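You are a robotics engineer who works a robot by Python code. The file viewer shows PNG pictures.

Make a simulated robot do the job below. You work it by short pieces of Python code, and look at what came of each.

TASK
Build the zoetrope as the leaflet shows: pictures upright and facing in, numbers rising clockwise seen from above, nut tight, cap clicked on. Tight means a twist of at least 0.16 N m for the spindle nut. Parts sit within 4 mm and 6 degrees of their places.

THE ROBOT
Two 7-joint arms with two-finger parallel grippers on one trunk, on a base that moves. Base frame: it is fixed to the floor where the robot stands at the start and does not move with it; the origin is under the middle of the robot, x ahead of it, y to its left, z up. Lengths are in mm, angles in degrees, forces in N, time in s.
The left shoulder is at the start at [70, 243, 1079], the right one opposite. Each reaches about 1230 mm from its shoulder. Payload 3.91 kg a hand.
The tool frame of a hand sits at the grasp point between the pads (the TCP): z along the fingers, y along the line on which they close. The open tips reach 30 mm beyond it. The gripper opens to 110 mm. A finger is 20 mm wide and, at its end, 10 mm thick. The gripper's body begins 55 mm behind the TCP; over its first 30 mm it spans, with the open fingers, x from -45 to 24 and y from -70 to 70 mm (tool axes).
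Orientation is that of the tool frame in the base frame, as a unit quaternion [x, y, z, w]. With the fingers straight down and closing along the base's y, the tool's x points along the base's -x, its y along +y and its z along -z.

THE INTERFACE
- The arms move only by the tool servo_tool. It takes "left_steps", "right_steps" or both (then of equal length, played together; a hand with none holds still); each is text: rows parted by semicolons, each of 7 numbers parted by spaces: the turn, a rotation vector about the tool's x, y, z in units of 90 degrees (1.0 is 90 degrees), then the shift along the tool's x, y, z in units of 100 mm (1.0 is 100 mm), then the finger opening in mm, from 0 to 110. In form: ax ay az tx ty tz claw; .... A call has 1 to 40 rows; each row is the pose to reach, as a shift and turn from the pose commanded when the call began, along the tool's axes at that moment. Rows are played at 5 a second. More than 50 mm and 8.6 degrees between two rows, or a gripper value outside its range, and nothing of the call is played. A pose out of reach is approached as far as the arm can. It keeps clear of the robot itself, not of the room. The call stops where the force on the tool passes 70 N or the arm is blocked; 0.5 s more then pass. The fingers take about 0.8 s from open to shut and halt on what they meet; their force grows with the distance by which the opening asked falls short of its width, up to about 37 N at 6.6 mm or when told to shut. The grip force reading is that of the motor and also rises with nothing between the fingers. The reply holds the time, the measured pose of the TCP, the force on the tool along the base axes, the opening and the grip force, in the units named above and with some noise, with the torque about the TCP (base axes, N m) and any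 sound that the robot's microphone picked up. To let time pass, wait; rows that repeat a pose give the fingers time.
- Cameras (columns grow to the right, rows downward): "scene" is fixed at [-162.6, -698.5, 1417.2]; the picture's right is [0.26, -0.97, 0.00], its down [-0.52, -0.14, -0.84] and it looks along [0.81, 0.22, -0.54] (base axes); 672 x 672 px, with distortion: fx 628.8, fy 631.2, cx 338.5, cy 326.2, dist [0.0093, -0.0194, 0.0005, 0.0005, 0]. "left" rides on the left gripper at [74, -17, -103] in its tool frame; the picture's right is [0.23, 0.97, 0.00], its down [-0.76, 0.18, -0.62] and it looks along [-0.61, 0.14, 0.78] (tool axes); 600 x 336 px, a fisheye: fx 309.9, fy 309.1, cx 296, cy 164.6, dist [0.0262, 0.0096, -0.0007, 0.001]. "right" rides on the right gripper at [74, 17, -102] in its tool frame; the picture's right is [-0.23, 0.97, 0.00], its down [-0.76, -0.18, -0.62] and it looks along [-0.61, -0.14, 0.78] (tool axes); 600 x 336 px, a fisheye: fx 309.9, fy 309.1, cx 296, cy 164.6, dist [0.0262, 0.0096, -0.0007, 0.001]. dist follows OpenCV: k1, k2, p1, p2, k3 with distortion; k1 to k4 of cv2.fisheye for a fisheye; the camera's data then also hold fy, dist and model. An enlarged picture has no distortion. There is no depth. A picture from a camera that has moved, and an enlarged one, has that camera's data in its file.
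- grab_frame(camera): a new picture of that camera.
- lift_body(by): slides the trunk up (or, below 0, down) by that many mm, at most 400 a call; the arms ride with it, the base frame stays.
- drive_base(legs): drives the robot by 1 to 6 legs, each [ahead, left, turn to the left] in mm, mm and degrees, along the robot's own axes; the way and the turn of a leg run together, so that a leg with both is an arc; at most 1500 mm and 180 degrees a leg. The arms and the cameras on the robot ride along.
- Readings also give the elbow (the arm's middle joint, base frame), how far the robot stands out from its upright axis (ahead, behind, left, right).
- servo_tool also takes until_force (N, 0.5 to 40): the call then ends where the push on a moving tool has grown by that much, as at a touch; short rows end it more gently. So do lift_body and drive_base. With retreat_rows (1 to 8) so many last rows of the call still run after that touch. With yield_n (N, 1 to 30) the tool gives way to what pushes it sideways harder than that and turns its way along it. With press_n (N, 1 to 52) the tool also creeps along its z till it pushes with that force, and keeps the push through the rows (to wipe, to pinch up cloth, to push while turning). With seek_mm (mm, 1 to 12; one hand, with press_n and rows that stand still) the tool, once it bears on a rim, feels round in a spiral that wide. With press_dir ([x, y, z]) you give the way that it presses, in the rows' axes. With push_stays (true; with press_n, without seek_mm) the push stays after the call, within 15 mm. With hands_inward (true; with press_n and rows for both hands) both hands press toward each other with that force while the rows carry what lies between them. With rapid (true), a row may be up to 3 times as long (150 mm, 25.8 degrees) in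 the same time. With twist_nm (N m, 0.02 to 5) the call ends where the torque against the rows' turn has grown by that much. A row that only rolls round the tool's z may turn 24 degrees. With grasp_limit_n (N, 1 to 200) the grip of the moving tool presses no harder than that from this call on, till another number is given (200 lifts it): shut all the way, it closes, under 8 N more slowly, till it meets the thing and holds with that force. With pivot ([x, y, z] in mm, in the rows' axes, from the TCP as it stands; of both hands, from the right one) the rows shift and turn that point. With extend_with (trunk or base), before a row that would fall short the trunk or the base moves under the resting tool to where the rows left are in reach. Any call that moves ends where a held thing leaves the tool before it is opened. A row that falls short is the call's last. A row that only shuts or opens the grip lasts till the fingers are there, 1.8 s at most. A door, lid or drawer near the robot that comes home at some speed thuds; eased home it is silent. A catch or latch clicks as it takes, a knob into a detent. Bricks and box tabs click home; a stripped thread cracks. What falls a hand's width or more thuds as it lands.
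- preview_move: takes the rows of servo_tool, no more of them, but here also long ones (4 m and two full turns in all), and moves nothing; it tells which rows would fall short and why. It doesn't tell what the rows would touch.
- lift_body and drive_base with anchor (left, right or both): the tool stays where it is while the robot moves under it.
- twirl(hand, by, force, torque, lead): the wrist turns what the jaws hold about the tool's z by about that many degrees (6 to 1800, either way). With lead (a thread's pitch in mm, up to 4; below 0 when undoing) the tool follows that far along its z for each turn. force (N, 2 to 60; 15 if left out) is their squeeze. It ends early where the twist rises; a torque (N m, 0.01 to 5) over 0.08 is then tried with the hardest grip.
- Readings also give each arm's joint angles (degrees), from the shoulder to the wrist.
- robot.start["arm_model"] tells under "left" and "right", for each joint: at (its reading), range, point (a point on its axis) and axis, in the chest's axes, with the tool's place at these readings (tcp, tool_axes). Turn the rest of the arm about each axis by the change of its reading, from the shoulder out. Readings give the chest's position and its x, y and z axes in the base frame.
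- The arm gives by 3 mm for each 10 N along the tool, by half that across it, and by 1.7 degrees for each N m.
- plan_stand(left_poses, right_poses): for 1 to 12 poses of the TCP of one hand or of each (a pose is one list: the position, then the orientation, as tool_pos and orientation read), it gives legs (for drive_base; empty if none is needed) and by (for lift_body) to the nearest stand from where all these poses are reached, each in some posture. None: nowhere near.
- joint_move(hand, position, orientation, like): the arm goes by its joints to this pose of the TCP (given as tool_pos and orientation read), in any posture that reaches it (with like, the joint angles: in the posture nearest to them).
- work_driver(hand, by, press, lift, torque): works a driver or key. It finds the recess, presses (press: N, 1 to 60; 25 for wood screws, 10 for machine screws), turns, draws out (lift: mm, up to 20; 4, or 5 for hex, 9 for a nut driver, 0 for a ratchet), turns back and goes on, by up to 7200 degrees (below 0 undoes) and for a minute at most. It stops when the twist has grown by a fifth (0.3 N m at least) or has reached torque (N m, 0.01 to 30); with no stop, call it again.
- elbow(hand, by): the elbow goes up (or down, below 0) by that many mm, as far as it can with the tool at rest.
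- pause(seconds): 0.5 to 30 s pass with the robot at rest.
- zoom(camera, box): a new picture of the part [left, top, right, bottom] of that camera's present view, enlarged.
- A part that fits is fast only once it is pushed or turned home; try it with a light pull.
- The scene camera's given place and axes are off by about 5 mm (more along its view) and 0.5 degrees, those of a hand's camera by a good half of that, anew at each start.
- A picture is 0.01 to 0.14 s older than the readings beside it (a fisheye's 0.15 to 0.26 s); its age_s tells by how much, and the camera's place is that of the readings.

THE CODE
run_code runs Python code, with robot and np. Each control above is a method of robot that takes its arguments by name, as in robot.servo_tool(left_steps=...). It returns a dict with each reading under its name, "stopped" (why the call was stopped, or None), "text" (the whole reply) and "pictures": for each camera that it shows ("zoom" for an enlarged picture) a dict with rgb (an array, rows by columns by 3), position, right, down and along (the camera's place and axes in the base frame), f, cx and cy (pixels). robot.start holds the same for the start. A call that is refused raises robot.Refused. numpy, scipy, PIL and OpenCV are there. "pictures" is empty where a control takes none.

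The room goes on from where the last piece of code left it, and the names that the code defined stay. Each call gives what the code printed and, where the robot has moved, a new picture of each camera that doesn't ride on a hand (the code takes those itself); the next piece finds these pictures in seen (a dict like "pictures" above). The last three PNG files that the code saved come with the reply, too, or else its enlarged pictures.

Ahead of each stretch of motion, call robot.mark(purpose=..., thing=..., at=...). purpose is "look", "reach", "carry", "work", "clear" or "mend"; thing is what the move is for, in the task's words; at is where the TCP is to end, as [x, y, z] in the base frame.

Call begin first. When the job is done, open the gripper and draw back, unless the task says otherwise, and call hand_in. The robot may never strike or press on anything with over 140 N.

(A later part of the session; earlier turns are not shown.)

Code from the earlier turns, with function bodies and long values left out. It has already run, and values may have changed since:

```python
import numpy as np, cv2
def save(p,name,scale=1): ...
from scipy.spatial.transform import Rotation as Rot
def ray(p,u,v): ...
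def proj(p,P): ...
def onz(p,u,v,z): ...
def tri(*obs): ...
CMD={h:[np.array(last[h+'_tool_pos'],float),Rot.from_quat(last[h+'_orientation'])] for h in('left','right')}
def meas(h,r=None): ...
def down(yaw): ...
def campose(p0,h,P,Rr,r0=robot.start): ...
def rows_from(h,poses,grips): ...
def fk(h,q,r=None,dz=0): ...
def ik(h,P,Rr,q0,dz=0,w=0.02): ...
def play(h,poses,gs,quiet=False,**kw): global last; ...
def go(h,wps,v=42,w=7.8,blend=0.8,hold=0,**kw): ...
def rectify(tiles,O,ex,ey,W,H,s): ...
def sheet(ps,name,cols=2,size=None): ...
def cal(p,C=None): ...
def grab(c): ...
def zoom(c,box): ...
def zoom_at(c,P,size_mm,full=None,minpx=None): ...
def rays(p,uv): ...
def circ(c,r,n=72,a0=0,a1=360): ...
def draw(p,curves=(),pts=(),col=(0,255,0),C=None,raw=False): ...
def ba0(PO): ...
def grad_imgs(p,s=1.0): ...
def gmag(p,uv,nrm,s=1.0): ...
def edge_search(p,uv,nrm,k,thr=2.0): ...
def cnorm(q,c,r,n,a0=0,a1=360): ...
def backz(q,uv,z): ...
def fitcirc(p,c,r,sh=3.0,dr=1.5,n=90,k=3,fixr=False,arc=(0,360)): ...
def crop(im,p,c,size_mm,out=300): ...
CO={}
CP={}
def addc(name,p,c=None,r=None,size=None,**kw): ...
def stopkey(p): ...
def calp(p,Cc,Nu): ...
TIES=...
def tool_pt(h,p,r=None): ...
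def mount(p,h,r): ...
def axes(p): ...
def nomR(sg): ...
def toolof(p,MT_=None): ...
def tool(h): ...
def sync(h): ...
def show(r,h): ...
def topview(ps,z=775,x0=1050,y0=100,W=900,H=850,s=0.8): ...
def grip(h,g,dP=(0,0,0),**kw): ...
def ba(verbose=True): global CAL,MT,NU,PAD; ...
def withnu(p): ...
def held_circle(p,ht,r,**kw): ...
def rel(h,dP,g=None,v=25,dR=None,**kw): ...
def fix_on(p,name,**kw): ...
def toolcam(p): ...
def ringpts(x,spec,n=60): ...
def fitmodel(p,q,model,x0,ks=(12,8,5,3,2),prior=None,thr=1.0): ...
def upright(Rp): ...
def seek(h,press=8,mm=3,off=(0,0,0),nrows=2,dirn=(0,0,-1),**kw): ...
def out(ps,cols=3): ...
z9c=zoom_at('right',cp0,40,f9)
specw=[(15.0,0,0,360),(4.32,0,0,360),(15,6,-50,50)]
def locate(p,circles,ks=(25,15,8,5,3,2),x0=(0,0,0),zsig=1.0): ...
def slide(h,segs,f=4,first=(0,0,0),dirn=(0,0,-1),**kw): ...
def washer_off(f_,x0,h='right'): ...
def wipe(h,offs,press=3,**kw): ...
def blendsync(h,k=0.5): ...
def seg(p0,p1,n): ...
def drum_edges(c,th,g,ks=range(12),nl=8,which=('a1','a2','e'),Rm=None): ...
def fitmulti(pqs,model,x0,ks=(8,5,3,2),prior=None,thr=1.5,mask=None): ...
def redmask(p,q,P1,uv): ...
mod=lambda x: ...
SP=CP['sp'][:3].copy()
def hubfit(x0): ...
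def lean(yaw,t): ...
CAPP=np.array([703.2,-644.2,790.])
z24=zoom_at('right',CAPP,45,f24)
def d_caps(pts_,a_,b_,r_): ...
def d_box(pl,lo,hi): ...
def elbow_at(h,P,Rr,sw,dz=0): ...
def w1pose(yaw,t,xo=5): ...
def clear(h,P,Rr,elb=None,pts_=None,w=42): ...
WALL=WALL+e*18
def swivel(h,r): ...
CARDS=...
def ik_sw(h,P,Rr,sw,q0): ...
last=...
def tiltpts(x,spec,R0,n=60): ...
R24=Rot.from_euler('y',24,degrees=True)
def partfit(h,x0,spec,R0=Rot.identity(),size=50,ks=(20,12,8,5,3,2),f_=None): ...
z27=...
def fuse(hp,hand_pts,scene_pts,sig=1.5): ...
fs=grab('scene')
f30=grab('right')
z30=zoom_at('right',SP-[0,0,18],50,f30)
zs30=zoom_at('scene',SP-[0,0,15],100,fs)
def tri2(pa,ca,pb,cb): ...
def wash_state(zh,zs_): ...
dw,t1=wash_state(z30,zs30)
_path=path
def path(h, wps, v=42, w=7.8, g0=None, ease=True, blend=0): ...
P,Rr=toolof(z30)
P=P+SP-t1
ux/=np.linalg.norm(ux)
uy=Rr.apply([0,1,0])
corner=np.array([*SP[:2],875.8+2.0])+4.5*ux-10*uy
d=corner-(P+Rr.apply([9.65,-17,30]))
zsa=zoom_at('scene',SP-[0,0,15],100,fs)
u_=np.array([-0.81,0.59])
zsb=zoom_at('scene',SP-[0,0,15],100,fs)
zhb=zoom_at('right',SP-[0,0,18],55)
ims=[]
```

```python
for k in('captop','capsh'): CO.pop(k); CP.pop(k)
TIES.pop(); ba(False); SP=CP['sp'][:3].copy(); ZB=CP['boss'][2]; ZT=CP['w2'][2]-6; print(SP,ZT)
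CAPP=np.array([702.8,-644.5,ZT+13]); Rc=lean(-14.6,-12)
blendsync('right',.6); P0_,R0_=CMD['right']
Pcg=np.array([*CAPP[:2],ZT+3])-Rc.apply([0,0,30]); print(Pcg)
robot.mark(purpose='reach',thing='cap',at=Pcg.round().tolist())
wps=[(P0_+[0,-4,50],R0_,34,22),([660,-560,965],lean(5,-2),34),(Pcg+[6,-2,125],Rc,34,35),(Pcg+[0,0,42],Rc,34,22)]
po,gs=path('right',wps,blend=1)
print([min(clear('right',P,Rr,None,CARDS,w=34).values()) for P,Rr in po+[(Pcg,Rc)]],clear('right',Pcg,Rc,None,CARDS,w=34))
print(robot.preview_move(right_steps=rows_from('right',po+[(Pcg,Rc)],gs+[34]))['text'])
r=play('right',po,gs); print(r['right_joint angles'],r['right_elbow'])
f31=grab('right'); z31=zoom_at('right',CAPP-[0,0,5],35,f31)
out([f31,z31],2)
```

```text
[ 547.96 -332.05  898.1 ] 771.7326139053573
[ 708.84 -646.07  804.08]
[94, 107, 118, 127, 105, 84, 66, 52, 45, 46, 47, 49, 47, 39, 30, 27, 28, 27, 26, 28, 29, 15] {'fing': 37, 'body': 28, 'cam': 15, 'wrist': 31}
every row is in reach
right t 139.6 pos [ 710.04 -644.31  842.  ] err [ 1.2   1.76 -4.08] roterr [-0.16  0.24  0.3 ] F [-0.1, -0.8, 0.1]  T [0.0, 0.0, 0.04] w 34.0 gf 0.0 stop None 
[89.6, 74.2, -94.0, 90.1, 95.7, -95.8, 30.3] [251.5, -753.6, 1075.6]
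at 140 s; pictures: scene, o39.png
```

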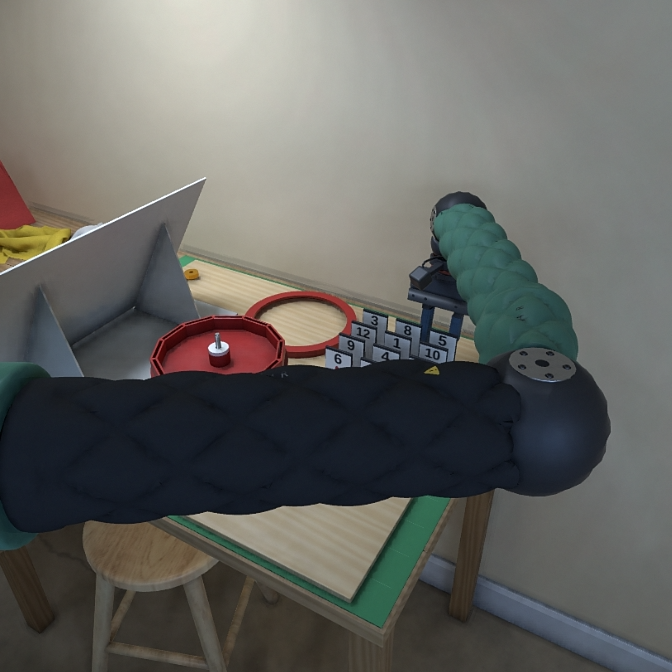

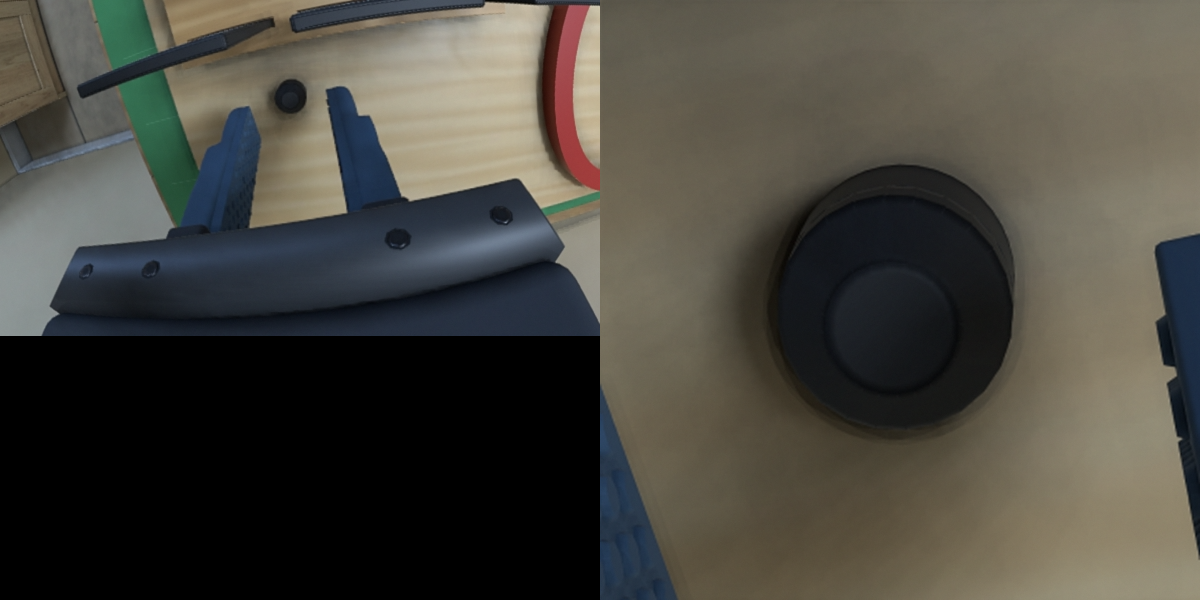

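```python
ql=np.array(last['left_joint angles']); blendsync('left',.7)
NUT=CP['nut'][:3].copy(); Rn=down(-35)
for P,Rr in((NUT+[0,0,80],Rn),(NUT+[0,0,20],Rn),(np.array([860,-120,1090]),Rn),(np.array([700,-240,1095]),Rn),(np.array([*SP[:2],1050]),Rn),(np.array([*SP[:2],905]),Rn),(np.array([*SP[:2],905]),down(30)),(np.array([*SP[:2],905]),down(120))):
    for sw in(-10,28):
        q,er=ik_sw('left',P,Rr,sw,ql); js=fk('left',q)[2]; print(P.round(),sw,q.round(),round(er,1),js[3].round(),clear('left',P,Rr,js[3]))
wps=[([800,-20,1080],down(-28),46),(NUT+[0,0,140],Rn,46,35),(NUT+[0,0,65],Rn,46,25)]
po,gs=path('left',wps,blend=1.5); print(robot.preview_move(left_steps=rows_from('left',po,gs))['text'])
print([min(clear('left',P,Rr,elbow_at('left',P,Rr,-20)).values()) for P,Rr in po])
```

```text
[ 903. -103.  866.] -10 [  83.   10.  -81.   68.  -99.   95. -157.] 0.0 [ 607.  299. 1022.] {'fing': 48, 'body': 25, 'cam': 51, 'wrist': 70, 'fore': 95}
[ 903. -103.  866.] 28 [ 104.    6. -117.   68.  -67.   73. -160.] 0.0 [ 600.  273. 1190.] {'fing': 48, 'body': 25, 'cam': 51, 'wrist': 70, 'fore': 95}
[ 903. -103.  806.] -10 [  80.   10.  -83.   68. -101.   91. -158.] 0.0 [603. 298. 991.] {'fing': 48, 'body': 23, 'cam': 22, 'wrist': 47, 'fore': 69}
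[ 903. -103.  806.] 28 [ 100.    6. -118.   68.  -69.   70. -160.] 0.0 [ 606.  267. 1156.] {'fing': 48, 'body': 23, 'cam': 22, 'wrist': 47, 'fore': 69}
[ 860 -120 1090] -10 [  96.    8.  -76.   70.  -90.  106. -152.] 0.0 [ 607.  289. 1139.] {'fing': 83, 'body': 117, 'cam': 159, 'wrist': 165, 'fore': 218}
[ 860 -120 1090] 28 [ 117.    7. -111.   70.  -60.   85. -158.] 0.0 [ 560.  280. 1308.] {'fing': 83, 'body': 117, 'cam': 159, 'wrist': 165, 'fore': 219}
[ 700 -240 1095] -10 [  95.    2.  -73.   84.  -87.  107. -131.] 0.0 [ 609.  229. 1135.] {'fing': 34, 'body': 115, 'cam': 145, 'wrist': 144, 'fore': 169}
[ 700 -240 1095] 28 [ 119.    3. -104.   84.  -59.   82. -139.] 0.0 [ 548.  234. 1335.] {'fing': 34, 'body': 115, 'cam': 145, 'wrist': 144, 'fore': 204}
[ 548. -332. 1050.] -10 [  92.   -7.  -74.   94.  -87.  105. -114.] 0.0 [ 603.  147. 1105.] {'fing': 138, 'body': 124, 'cam': 164, 'wrist': 178, 'fore': 99}
[ 548. -332. 1050.] 28 [ 118.   -5.  -99.   94.  -62.   78. -122.] 0.0 [ 544.  161. 1328.] {'fing': 138, 'body': 124, 'cam': 164, 'wrist': 178, 'fore': 183}
[ 548. -332.  905.] -10 [  84.   -5.  -83.   96.  -95.   98. -114.] 0.0 [ 603.  160. 1025.] {'fing': 144, 'body': 106, 'cam': 131, 'wrist': 129, 'fore': -16}
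[ 548. -332.  905.] 28 [ 111.   -7. -107.   96.  -70.   70. -118.] 0.0 [ 571.  141. 1258.] {'fing': 144, 'body': 106, 'cam': 131, 'wrist': 129, 'fore': 65}
[ 548. -332.  905.] -10 [ 84.  -5. -83.  96. -95.  98. -49.] 0.0 [ 603.  160. 1025.] {'fing': 146, 'body': 98, 'cam': 190, 'wrist': 129, 'fore': -16}
[ 548. -332.  905.] 28 [ 111.   -7. -107.   96.  -70.   70.  -53.] 0.0 [ 571.  141. 1258.] {'fing': 146, 'body': 98, 'cam': 190, 'wrist': 129, 'fore': 65}
[ 548. -332.  905.] -10 [ 84.  -5. -83.  96. -95.  98.  41.] 0.0 [ 603.  160. 1025.] {'fing': 146, 'body': 99, 'cam': 166, 'wrist': 129, 'fore': -16}
[ 548. -332.  905.] 28 [ 111.   -7. -107.   96.  -70.   70.   37.] 0.0 [ 571.  141. 1258.] {'fing': 146, 'body': 99, 'cam': 166, 'wrist': 129, 'fore': 65}
every row is in reach
[269, 254, 238, 223, 208, 195, 183, 170, 158, 143, 126, 106, 85, 68, 54, 47, 36, 28, 24, 23]
at 140 s; pictures: scene
```

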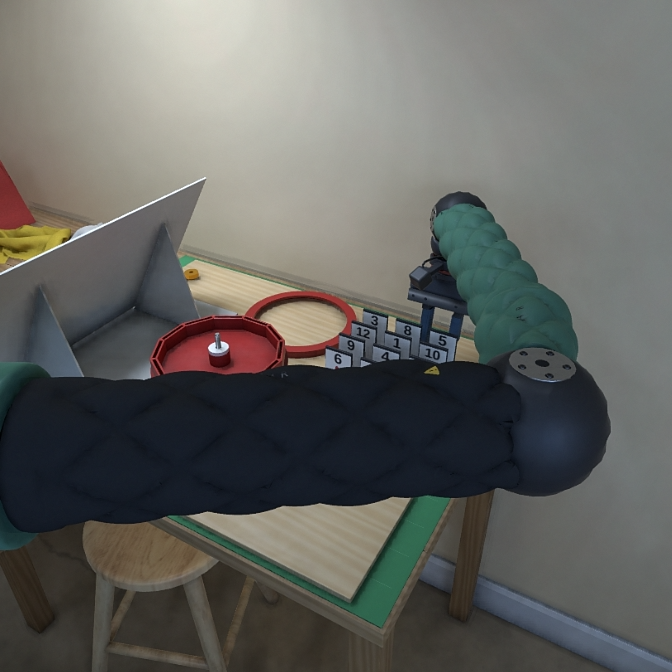

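```python
robot.mark(purpose='reach',thing='spindle nut',at=(NUT+[0,0,20]).round().tolist())
r=play('left',po,gs); print(r['left_joint angles'],r['left_elbow'])
g1=grab('left'); zn=zoom_at('left',NUT,50,g1)
im=addc('nut',zn,sh=7,dr=.4)
zw1=zoom('left',[150,0,450,200])
out([g1,draw(zn,[circ(NUT,14.75)]),zoom('scene',[110,110,310,310])])
```

```text
left t 144.7 pos [ 901.87 -102.58  852.27] err [-1.15  0.27  1.04] roterr [0.17 0.08 0.06] F [-0.4, -0.2, 0.3]  T [0.03, 0.0, 0.01] w 46.5 gf 0.1 stop None 
[88.0, 11.4, -89.6, 70.9, -92.2, 88.9, -155.4] [608.8, 311.8, 1057.8]
nut left [ 902.96 -103.8   786.23] 14.71 (0.045, 43)
at 145 s; pictures: scene, o40.png
```

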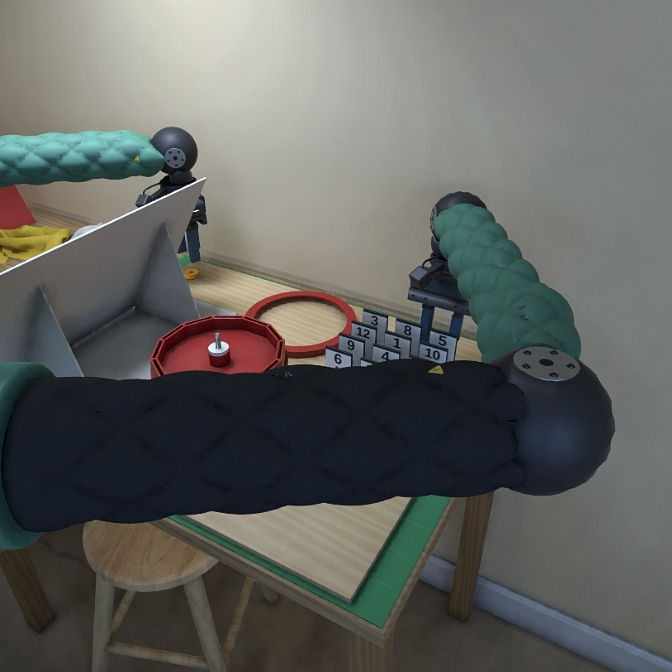

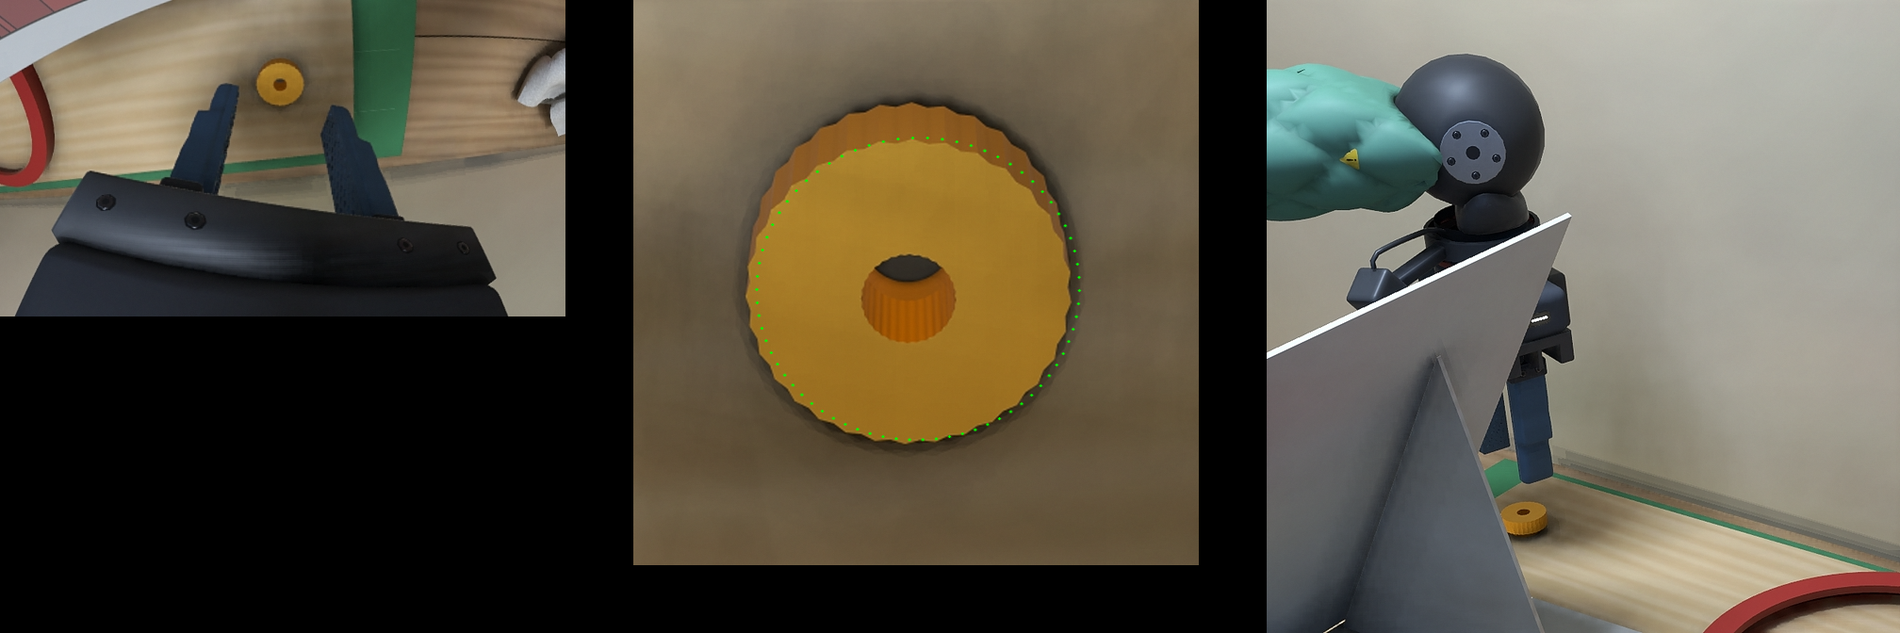

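```python
specn=[(14.75,0,0,360),(4.25,0,0,360)]
P,Rr=toolof(zn); c_=fitcirc(zn,[902.96,-103.8,NUT[2]],4.25,sh=1,dr=.3); print(c_[:2])
d=np.array([*c_[0][:2],NUT[2]+23])-P; dR=Rn*Rr.inv()
r=rel('left',d,g=42,v=14,dR=Rot.from_rotvec(dR.as_rotvec()*.5))
def nutfit(x0,f_=None,h='left'):
    f_=f_ or grab(h); P,Rr=toolof(f_); z_=zoom_at(h,P+Rr.apply(x0[:3]),45,f_); q=toolcam(z_)
    x,q_=fitmodel(z_,q,lambda x:ringpts(x,specn,n=150),x0,ks=(30,20,12,8,6,5)); print('nut in tool',x,q_); return x,draw(q,[ringpts(x,specn)[0]],raw=True),f_
xn,im,_=nutfit(np.array([0,0,23,0,0.])); ims=[im]
P,Rr=tool('left'); d=Rr.apply([xn[0],xn[1]*.7,xn[2]-20.3]); print(d)
if np.abs(d).max()<5:
    P0_,R0_=CMD['left']; r=play('left',[(P0_+d,R0_)]*3,[36,36,0])
    xn,im,_=nutfit(np.array([0,0,20.3,0,0.])); ims.append(im)
out(ims)
```

```text
(array([ 902.93, -103.76,  786.23]), np.float64(4.299878808055019))
left t 146.1 pos [ 903.59 -106.85  809.85] err [-0.49 -2.82  1.65] roterr [ 0.19  0.24 -0.04] F [0.0, 0.3, -0.2]  T [-0.03, 0.0, 0.02] w 42.5 gf 0.1 stop None 
nut in tool [ 1.5   1.31 24.39 -0.02  0.35] (0.6, 212, 300)
[-0.71  1.62 -4.09]
left t 147.2 pos [ 903.43 -103.42  804.86] err [ 0.06 -1.01  0.75] roterr [-0.12  0.11  0.2 ] F [-0.7, -0.4, -0.4] [0.11, 0.07, 0.07] T [0.01, 0.0, 0.03] w 29.1 gf 36.4 stop None 
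nut in tool [-0.23 -0.3  19.44  0.3   0.36] (0.59, 192, 300)
at 147 s; pictures: scene, o41.png
```

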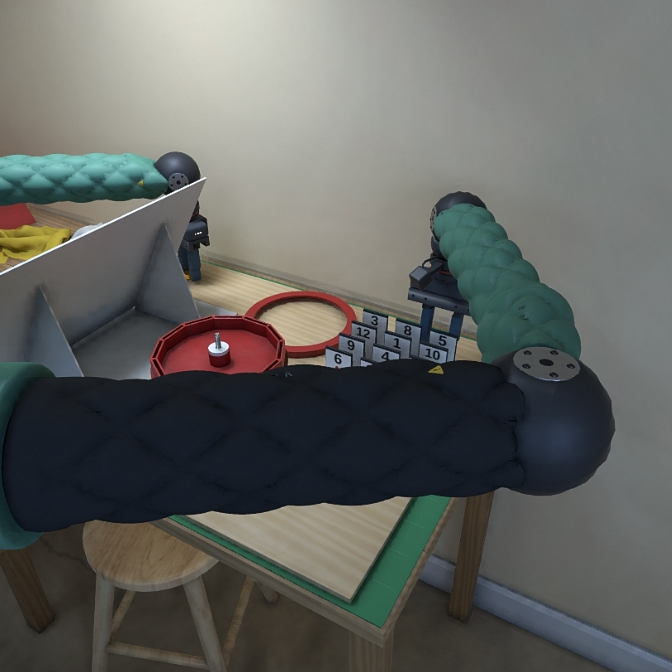

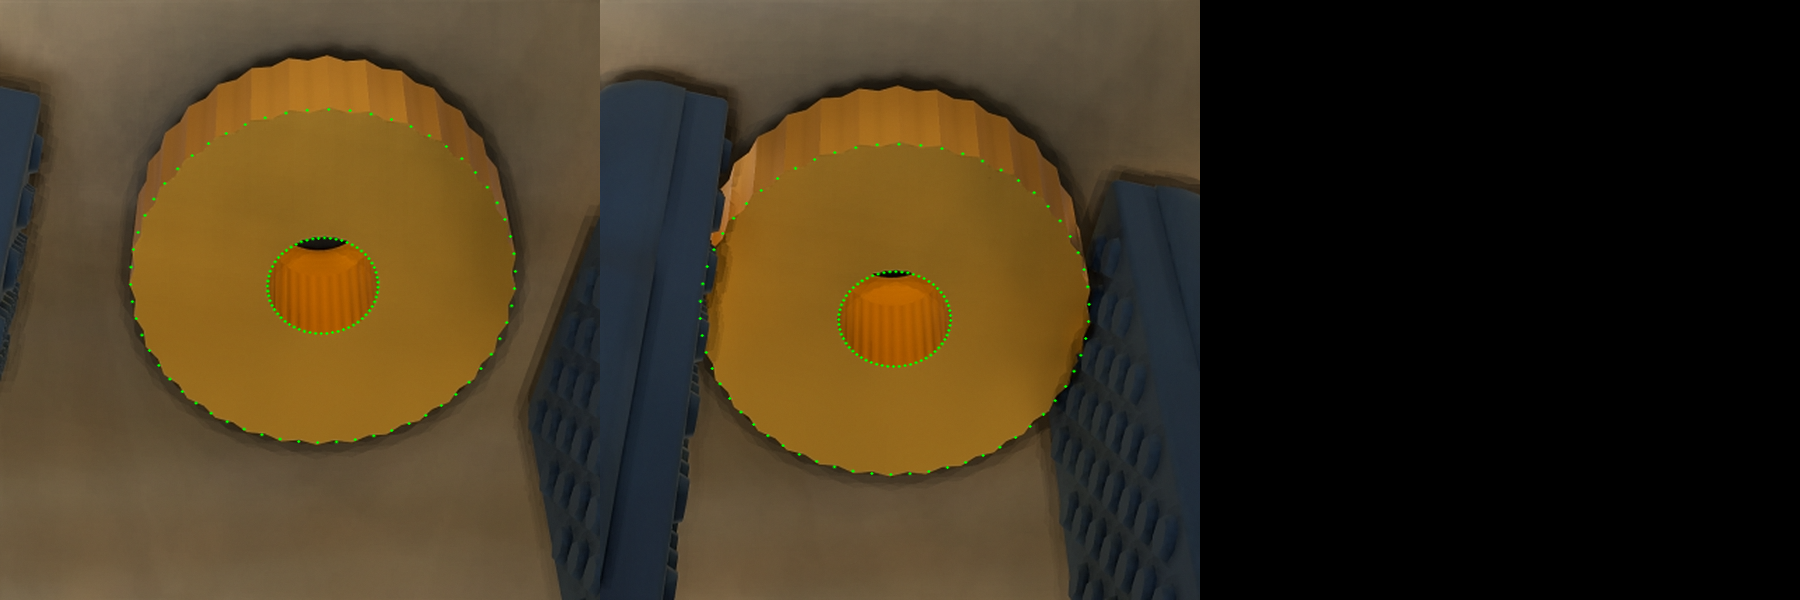

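```python
blendsync('left',.4); P0_,R0_=CMD['left']
robot.mark(purpose='carry',thing='spindle nut',at=[548,-332,930])
wps=[(P0_+[0,0,30],Rn,0,18),(P0_+[0,0,120],Rn,0,35),([875,-130,1085],down(0),0),([760,-200,1110],down(80),0),([640,-275,1100],down(160),0),([*SP[:2],1040],down(235),0)]
po,gs=path('left',wps,blend=1,w=8.4); print(len(po))
print([min(clear('left',P,Rr,elbow_at('left',P,Rr,-10),w=30).values()) for P,Rr in po]); print([min(clear('left',P,Rr,None,WALL).values()) for P,Rr in po][:14])
if len(po)>40:
    wps[-1]=([*SP[:2],1040],down(215),0); po,gs=path('left',wps,blend=1,w=8.5); print(len(po))
print(robot.preview_move(left_steps=rows_from('left',po[:40],gs[:40]))['text'])
```

```text
38
[24, 24, 24, 31, 43, 53, 63, 77, 82, 79, 71, 62, 54, 47, 43, 40, 41, 43, 44, 43, 42, 42, 44, 47, 53, 60, 68, 77, 85, 90, 96, 102, 110, 114, 108, 101, 94, 91]
[50, 50, 50, 50, 51, 63, 77, 81, 78, 78, 81, 86, 93, 101]
left hand would fall short: row 27, 28, 29, 30, 31, 32, 33, 34, 35, 36, 37, 38 (row 27: joint 7 at its end (1 is at the shoulder); short by 6.0 mm and 130.0 degrees; another posture of the arm reaches the last pose; with extend_with the robot looks for a place from which the rows are in reach)
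at 147 s; pictures: scene
```

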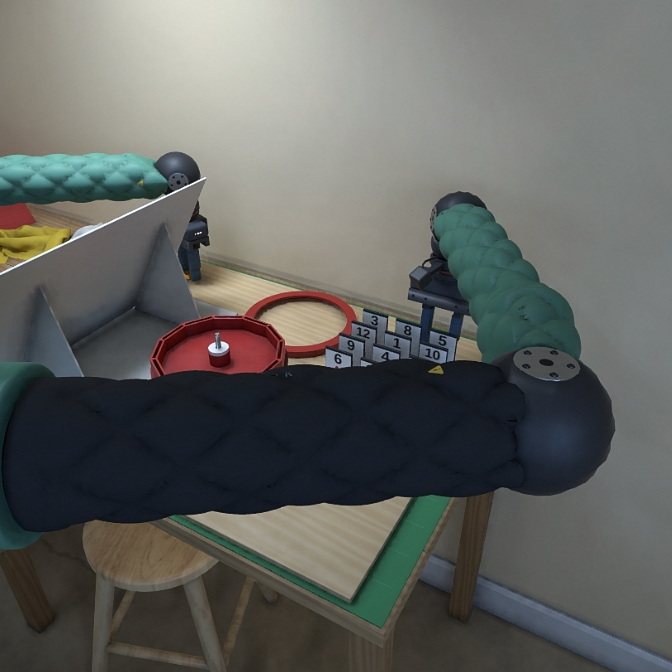

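```python
def rows_from(h,poses,grips):
    P0,R0=CMD[h]; o=[]; prev=np.zeros(3)
    for (P,Rr),g in zip(poses,grips):
        rv=(R0.inv()*Rr).as_rotvec(degrees=True); m=np.linalg.norm(rv)
        if m>1e-6: rv=min([rv*(m+360*k)/m for k in(-1,0,1)],key=lambda v:np.linalg.norm(v-prev))
        prev=rv; t=R0.inv().apply(P-P0)/100
        o.append(' '.join(f'{x:.5f}' for x in [*(rv/90),*t])+f' {g:.1f}')
    return '; '.join(o)
t_=robot.preview_move(left_steps=rows_from('left',po,gs))['text']; print(t_)
if t_.startswith('every'):
    r=play('left',po,gs); print(r['left_joint angles'],r['left_elbow'],swivel('left',r))
    xn,im,g2=nutfit(xn); out([im,g2],2)
```

```text
every row is in reach
left t 155.3 pos [ 547.07 -334.14 1039.57] err [-0.88 -2.09 -0.43] roterr [ 0.01 -0.14 -0.25] F [-0.3, 0.5, -0.4]  T [-0.02, -0.02, 0.0] w 29.1 gf 37.4 stop None 
[118.3, -4.0, -98.9, 96.2, -63.0, 77.1, 149.7] [543.9, 167.3, 1328.8] (np.float64(29.0), 12)
nut in tool [-0.05 -0.33 19.26  0.23  0.33] (0.66, 204, 300)
at 155 s; pictures: scene, o42.png
```

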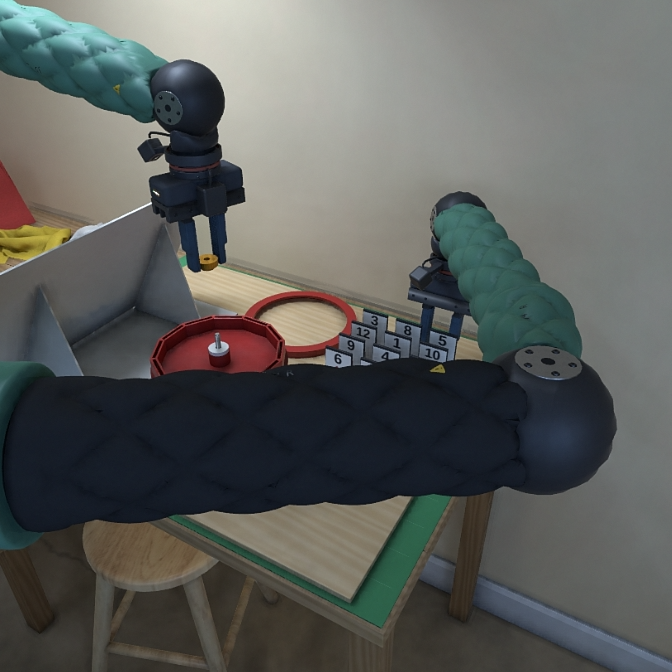

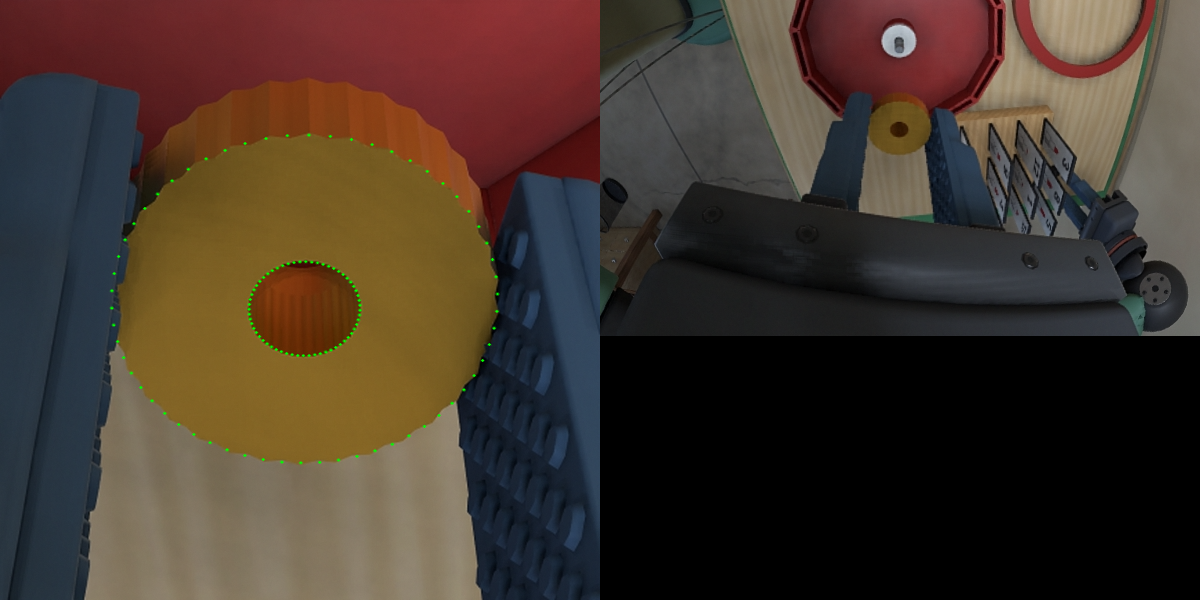

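```python
R235=down(235)
r=go('left',[([SP[0]+.5,SP[1]+1,972],R235,0)],v=22); print(r['left_elbow'],clear('left',*meas('left'),np.array(r['left_elbow'])))
xn,im,g3=nutfit(xn); P,Rr=toolof(g3); fs=grab('scene')
zt=zoom_at('left',SP-[0,0,12],45,g3); zsn=zoom_at('scene',SP+[0,0,25],100,fs)
cs,_,Es,q2=fitcirc(zt,SP,2.96,sh=4,fixr=True); cn,_,En,q1=fitcirc(zsn,P+Rr.apply(xn[:3]),4.28,sh=4,fixr=True); ct,_,Et,q3=fitcirc(zsn,SP,2.96,sh=.7,fixr=True); print(q1,q2,q3,'scene tip',ct-SP)
P,Rr=fuse(g3,[(cs,SP)],[(cn-(ct-SP),xn[:3])])
hb=xn[:3]+[0,0,14.5]; d=SP+[0,0,3]-(P+Rr.apply(hb)); print(d)
out([draw(zt,pts=Es),draw(zsn,pts=np.vstack([En,Et]))],2)
```

```text
left t 156.7 pos [ 547.2  -332.71  972.29] err [-1.26 -1.65  0.29] roterr [ 0.17 -0.1  -0.34] F [0.5, 1.1, -0.2]  T [0.0, -0.02, 0.0] w 29.1 gf 36.6 stop None 
[560.4, 158.4, 1299.1] {'fing': 153, 'body': 128, 'cam': 68, 'wrist': 139, 'fore': 120}
nut in tool [-0.13 -0.31 19.37  0.18  0.01] (0.65, 214, 300)
(0.073, 90) (0.037, 73) (0.062, 83) scene tip [0.04 0.17 0.  ]
shift [-0.1   0.87  0.57] res 0.7
[  1.14  -0.39 -37.89]
at 157 s; pictures: scene, o43.png
```

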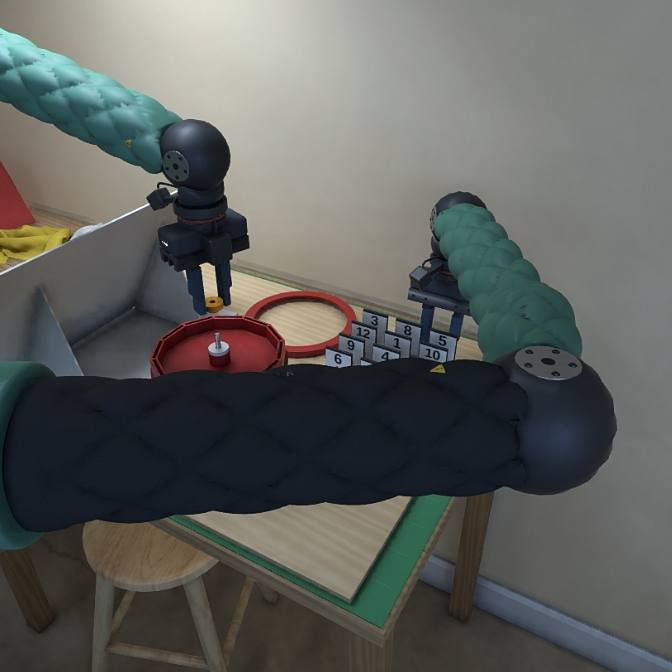

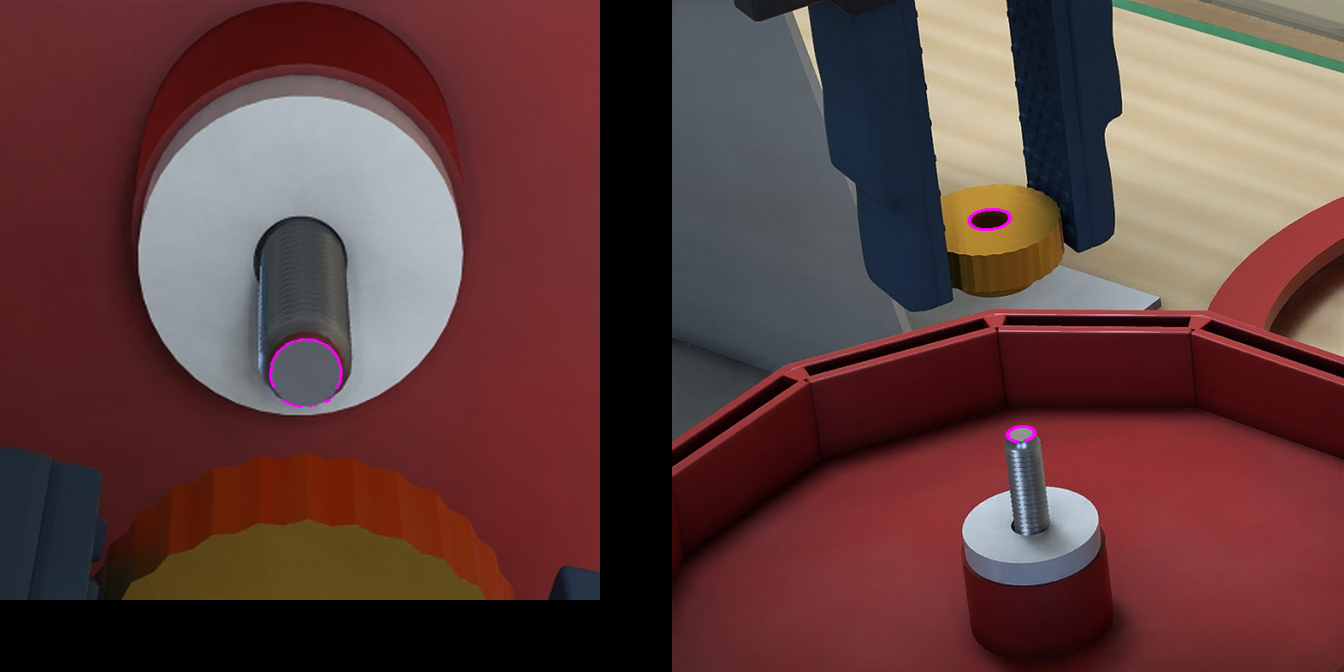

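```python
W2T=fitcirc(zt,[*SP[:2],874.2],15,sh=4,fixr=True)[0]; W2T=W2T-(cs-SP)-(P-toolof(g3)[0])*0; 
Pq,_=toolof(g3); o=cal(zt)['position']+(P-Pq); u=fitcirc(zt,[*SP[:2],874.2],15,sh=4,fixr=True)[0]-cal(zt)['position']; W2T=o+u*(874.2-o[2])/u[2]; print('washer',W2T-SP)
r=rel('left',d,v=14)
def nut_state():
    global xn
    xn,im,g_=nutfit(xn); P,Rr=toolof(g_); zt=zoom_at('left',SP-[0,0,20],55,g_); zsn=zoom_at('scene',SP+[0,0,5],100,fs)
    cs,_,Es,q2=fitcirc(zt,W2T,15,sh=3,fixr=True); cn,_,En,q1=fitcirc(zsn,P+Rr.apply(xn[:3]),4.28,sh=4,fixr=True); print(q1,q2)
    P,Rr=fuse(g_,[(cs,W2T)],[(cn-(ct-SP),xn[:3])]); off=P+Rr.apply(xn[:3]+[0,0,14.5])-SP; print('nut bottom - tip',off)
    return off,[draw(zt,pts=Es),draw(zsn,pts=En),im]
off,ims=nut_state(); out(ims)
```

```text
washer [  0.09   0.73 -23.9 ]
left t 158.2 pos [ 548.8  -332.24  934.81] err [-0.79 -0.8   0.7 ] roterr [ 0.1  -0.04 -0.33] F [-1.5, 0.8, -1.3]  T [-0.01, 0.02, -0.01] w 29.1 gf 37.6 stop None 
nut in tool [-0.1  -0.32 19.32  0.2   0.09] (0.67, 206, 300)
(0.071, 90) (0.042, 42)
shift [-0.83  2.2  -0.45] res 1.5
nut bottom - tip [-0.28  2.18  2.44]
at 158 s; pictures: scene, o44.png
```

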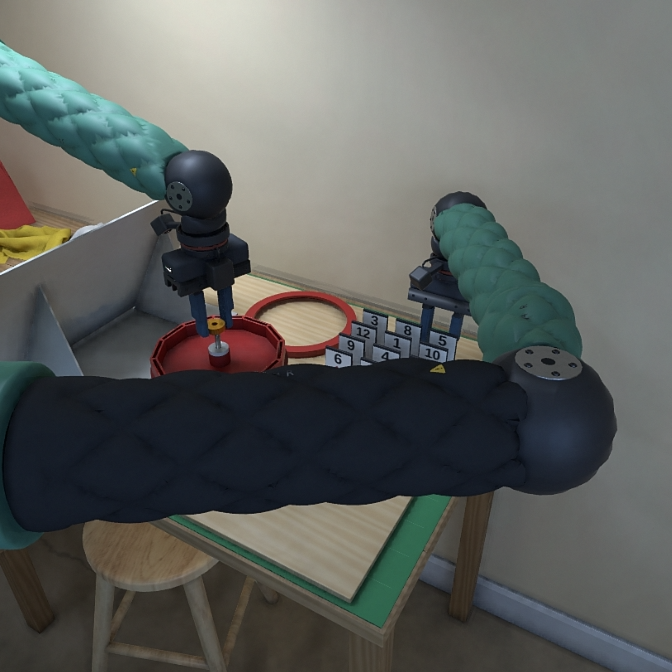

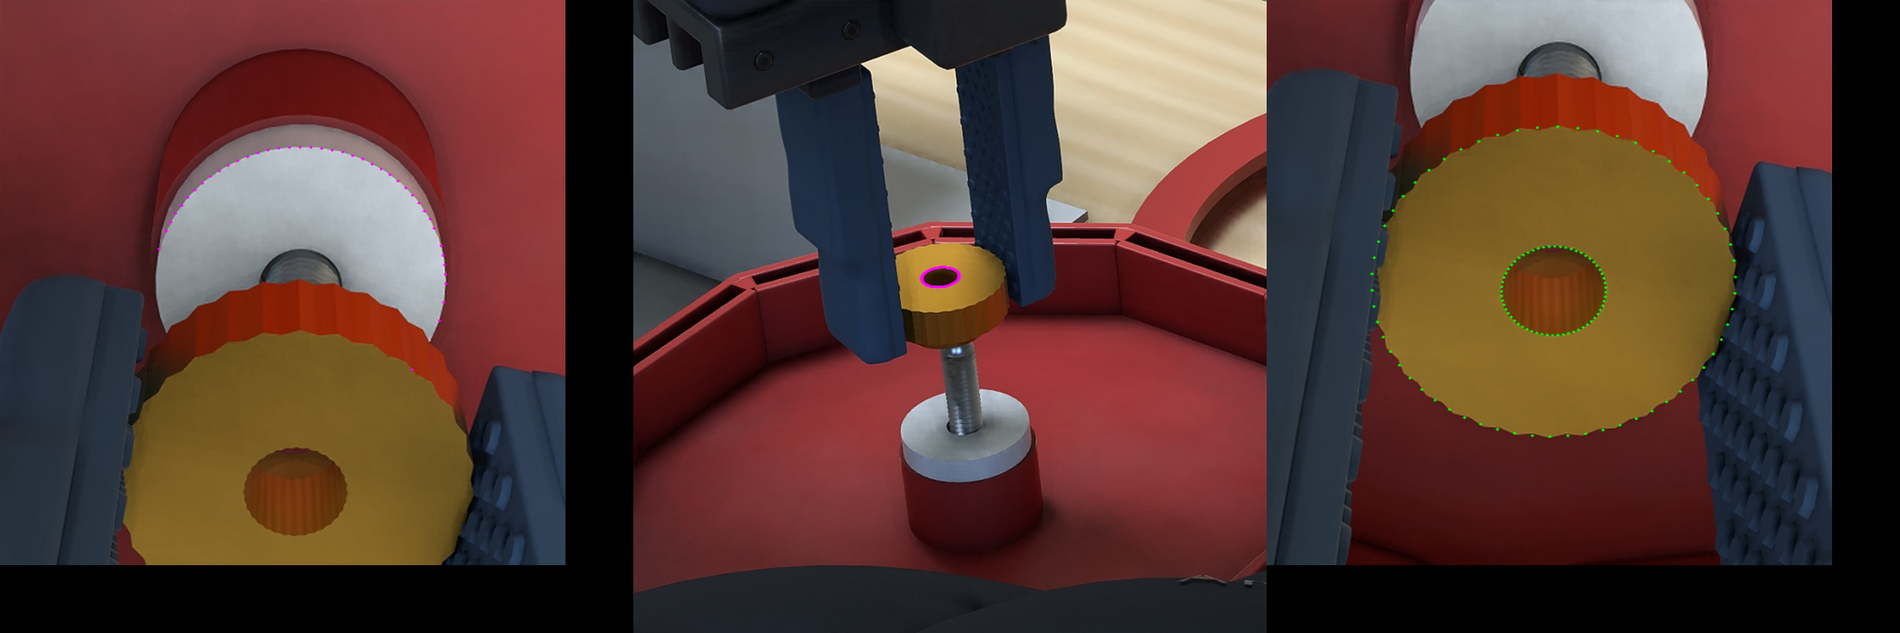

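```python
p0=np.array(last['left_tool_pos'])
r=rel('left',[-off[0],-off[1],-1.0],v=3); print(np.array(r['left_tool_pos'])-p0)
off,ims=nut_state(); out(ims)
```

```text
left t 158.9 pos [ 547.62 -334.79  932.57] err [-2.25 -1.17 -0.54] roterr [ 0.11 -0.1  -0.41] F [-0.2, -0.3, -1.4]  T [-0.01, -0.01, -0.01] w 29.1 gf 37.5 stop None 
[-0.6 -3.4 -0.9]
nut in tool [-0.09 -0.32 19.32  0.2   0.09] (0.67, 208, 300)
(0.078, 90) (0.049, 29)
shift [0.8  1.91 0.57] res 2.5
nut bottom - tip [ 0.2  -0.66  1.23]
at 159 s; pictures: scene, o45.png
```

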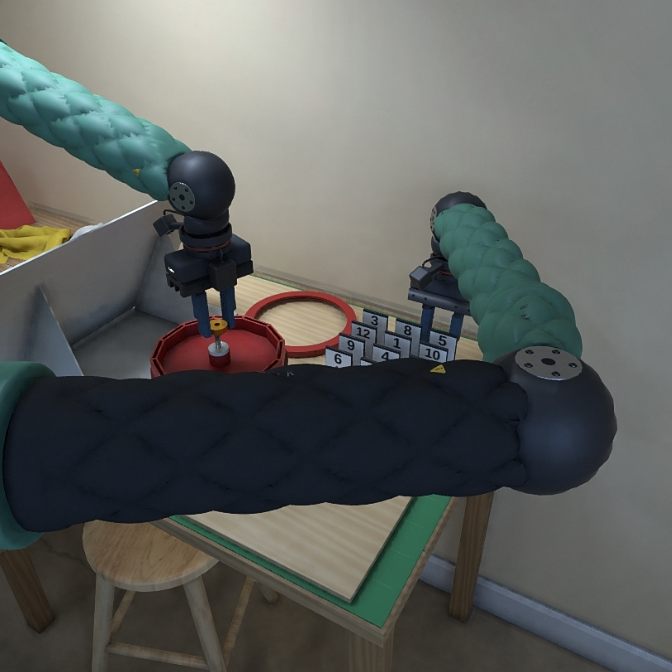

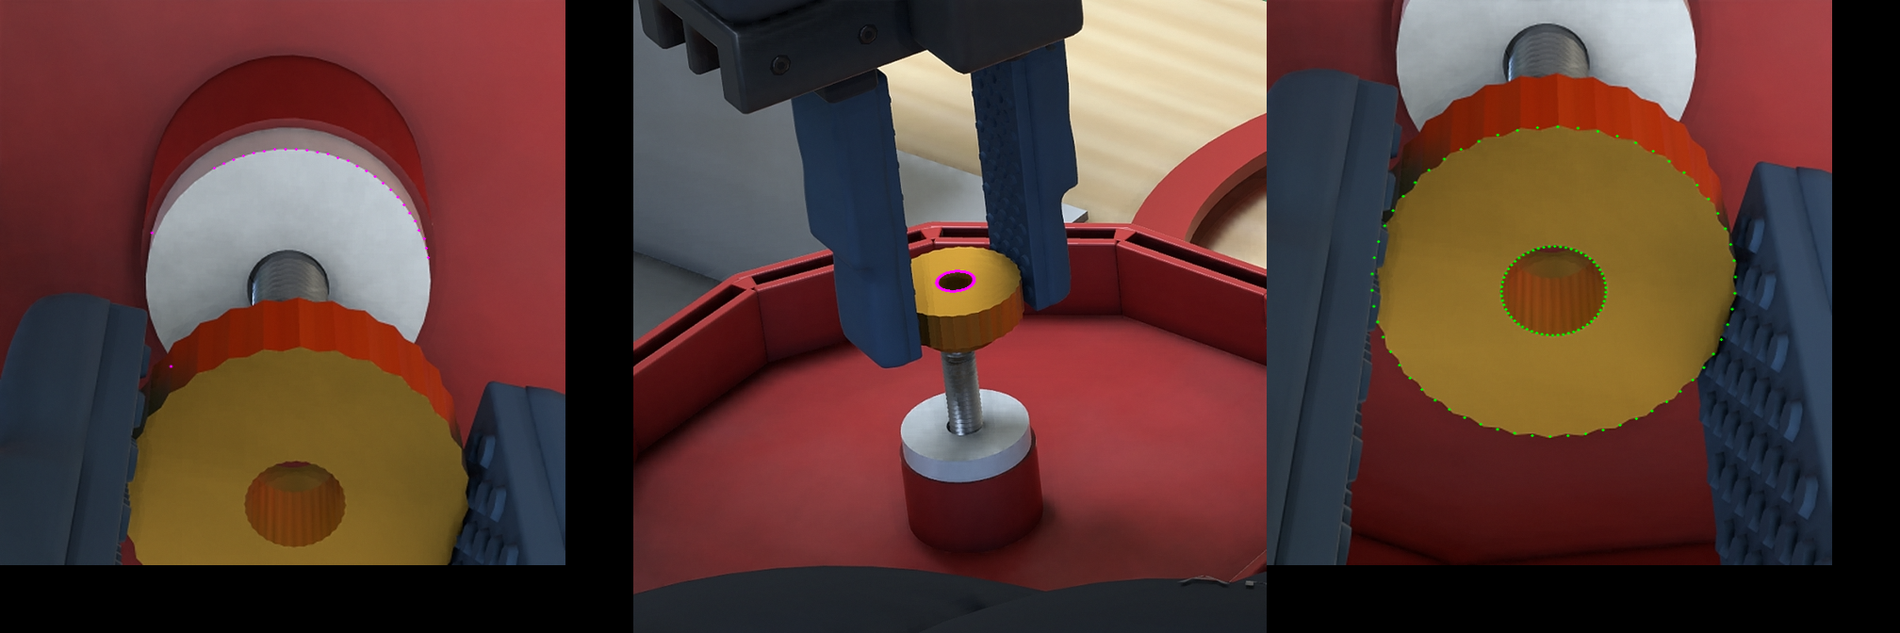

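```python
r=slide('left',[(8,1)],f=3,first=[-0.1,0.5,0])
off,ims=nut_state(); out(ims)
```

```text
went 3.1 of 8.0 left t 160.8 pos [ 549.2  -334.35  928.68] err [-0.57 -1.22 -1.33] roterr [ 0.09 -0.11 -0.35] F [0.8, 0.9, -0.5]  T [0.0, -0.01, 0.02] w 29.1 gf 37.4 stop stopped in row 7 (left hand): the force on the tool changed by as much as was asked; the c 
nut in tool [-0.12 -0.31 19.36  0.16  0.07] (0.67, 198, 300)
(0.067, 90) (0.039, 35)
shift [-0.57  1.56  1.15] res 1.0
nut bottom - tip [ 0.42 -0.6  -2.12]
at 161 s; pictures: scene, o46.png
```

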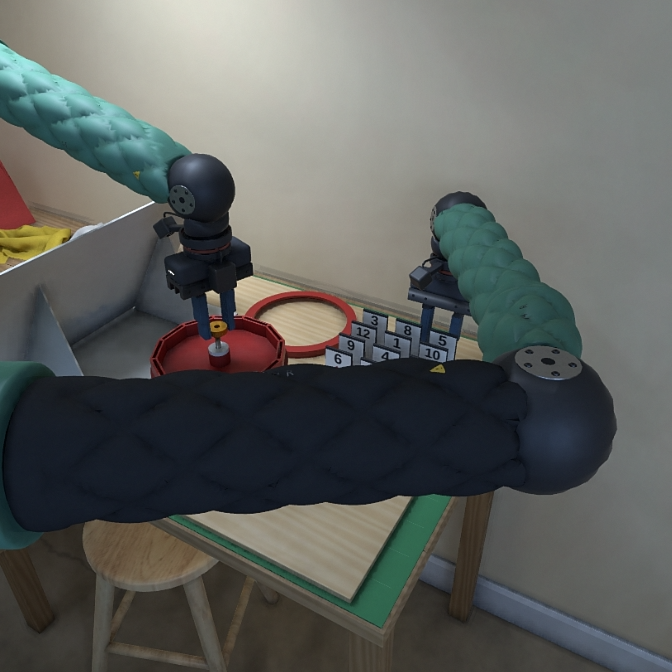

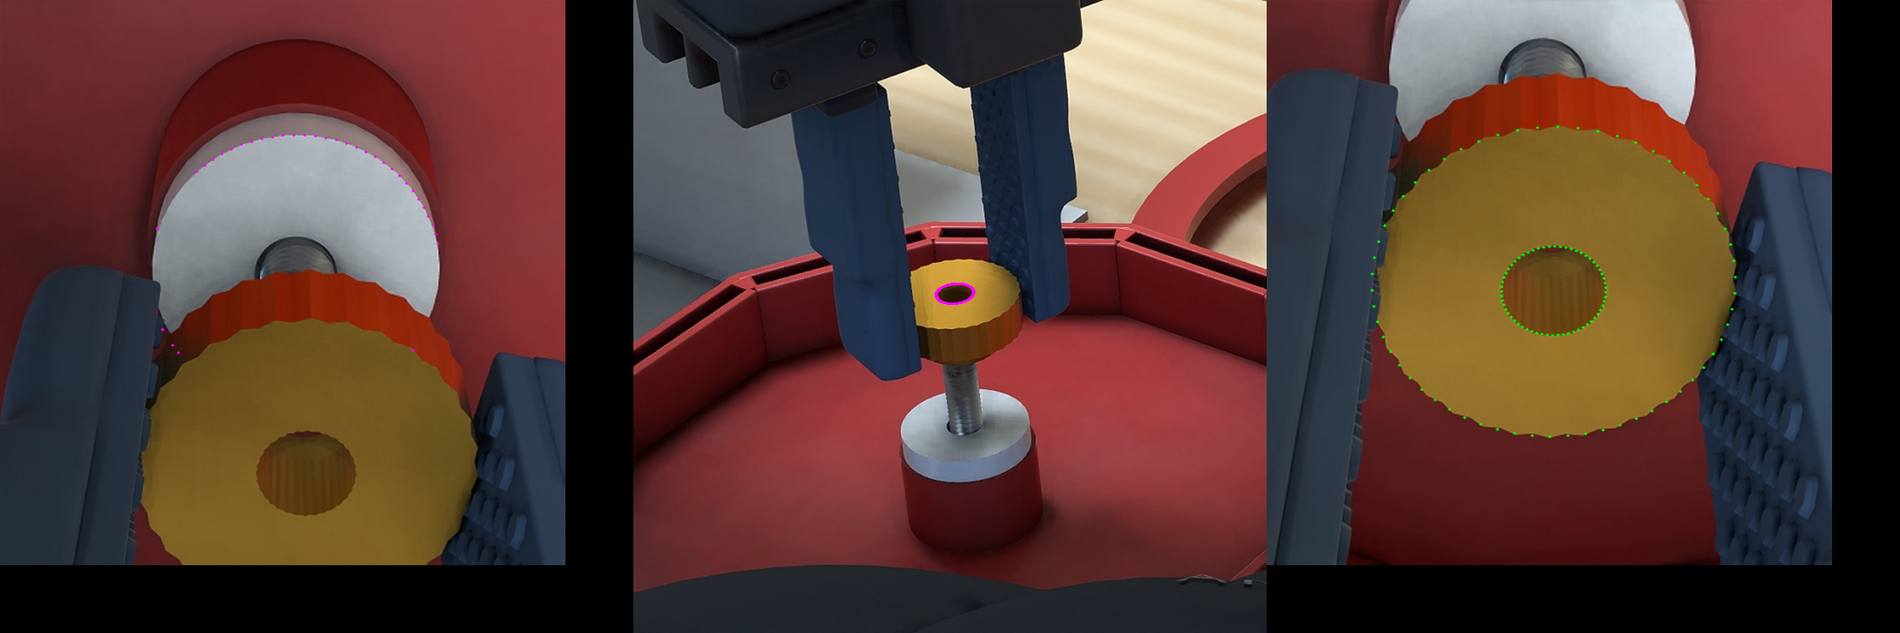

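```python
robot.mark(purpose='work',thing='spindle nut',at=[548,-332,908])
P0_,R0_=CMD['left']; P1=P0_+[-0.3,0.5,0]; z0=last['left_tool_pos'][2]
angs=[4,14]+list(np.arange(32,300,18))+[296,300]
r=play('left',[(P1,R0_*Rot.from_euler('z',a_,degrees=True)) for a_ in angs],[0]*len(angs),press_n=4,twist_nm=0.15)
print(r['text']); print('dz',r['left_tool_pos'][2]-z0)
off,ims=nut_state(); out(ims)
```

```text
left t 165.2 pos [ 548.82 -332.79  912.43] err [ -0.64  -0.17 -17.58] roterr [ 0.25 -0.06 -0.11] F [-0.2, 1.1, 5.2]  T [-0.03, -0.01, 0.01] w 29.1 gf 36.8 stop None 
time_s: 165.2
left_tool_pos: [547.8, -331.7, 911.8]
left_orientation: [0.538, 0.843, 0.001, 0.0]
left_wrist_force: [-0.2, 1.1, 5.2]
left_torque: [-0.03, -0.01, 0.01]
left_width: 29.1
left_grip_force: 36.8
left_joint angles: [94.9, -3.8, -91.1, 98.2, -85.9, 87.8, -143.2]
left_elbow: [605.6, 169.2, 1124.3]
right_tool_pos: [710.5, -644.4, 842.0]
right_orientation: [0.124, 0.987, 0.012, -0.106]
right_wrist_force: [0.4, 0.9, 1.1]
right_torque: [-0.01, 0.01, 0.0]
right_width: 34.0
right_grip_force: 0.0
right_joint angles: [90.9, 74.2, -95.6, 90.6, 95.9, -95.5, 30.8]
right_elbow: [250.5, -752.7, 1079.9]
left joints allow a turn about the tool's z of: [20.0, -320.0]
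trunk travel left (down, up): [-525.0, 415.0]
robot x, y, heading: [0.6, -0.4, -0.1]
stands out: [805.0, 270.0, 309.0, 834.0]
chest position: [8.9, -6.9, 1079.2]
chest axes: [[1.0, 0.0001, -0.0087], [-0.0001, 1.0, 0.006], [0.0087, -0.006, 0.9999]]
dz -18.300000000000068
nut in tool [-0.17 -0.29 19.82  0.03 -0.09] (0.68, 130, 300)
(0.098, 20) (0.041, 28)
shift [ 1.71 -2.05 -0.79] res 4.1
nut bottom - tip [  2.42  -2.91 -20.78]
at 165 s; pictures: scene, o47.png
```

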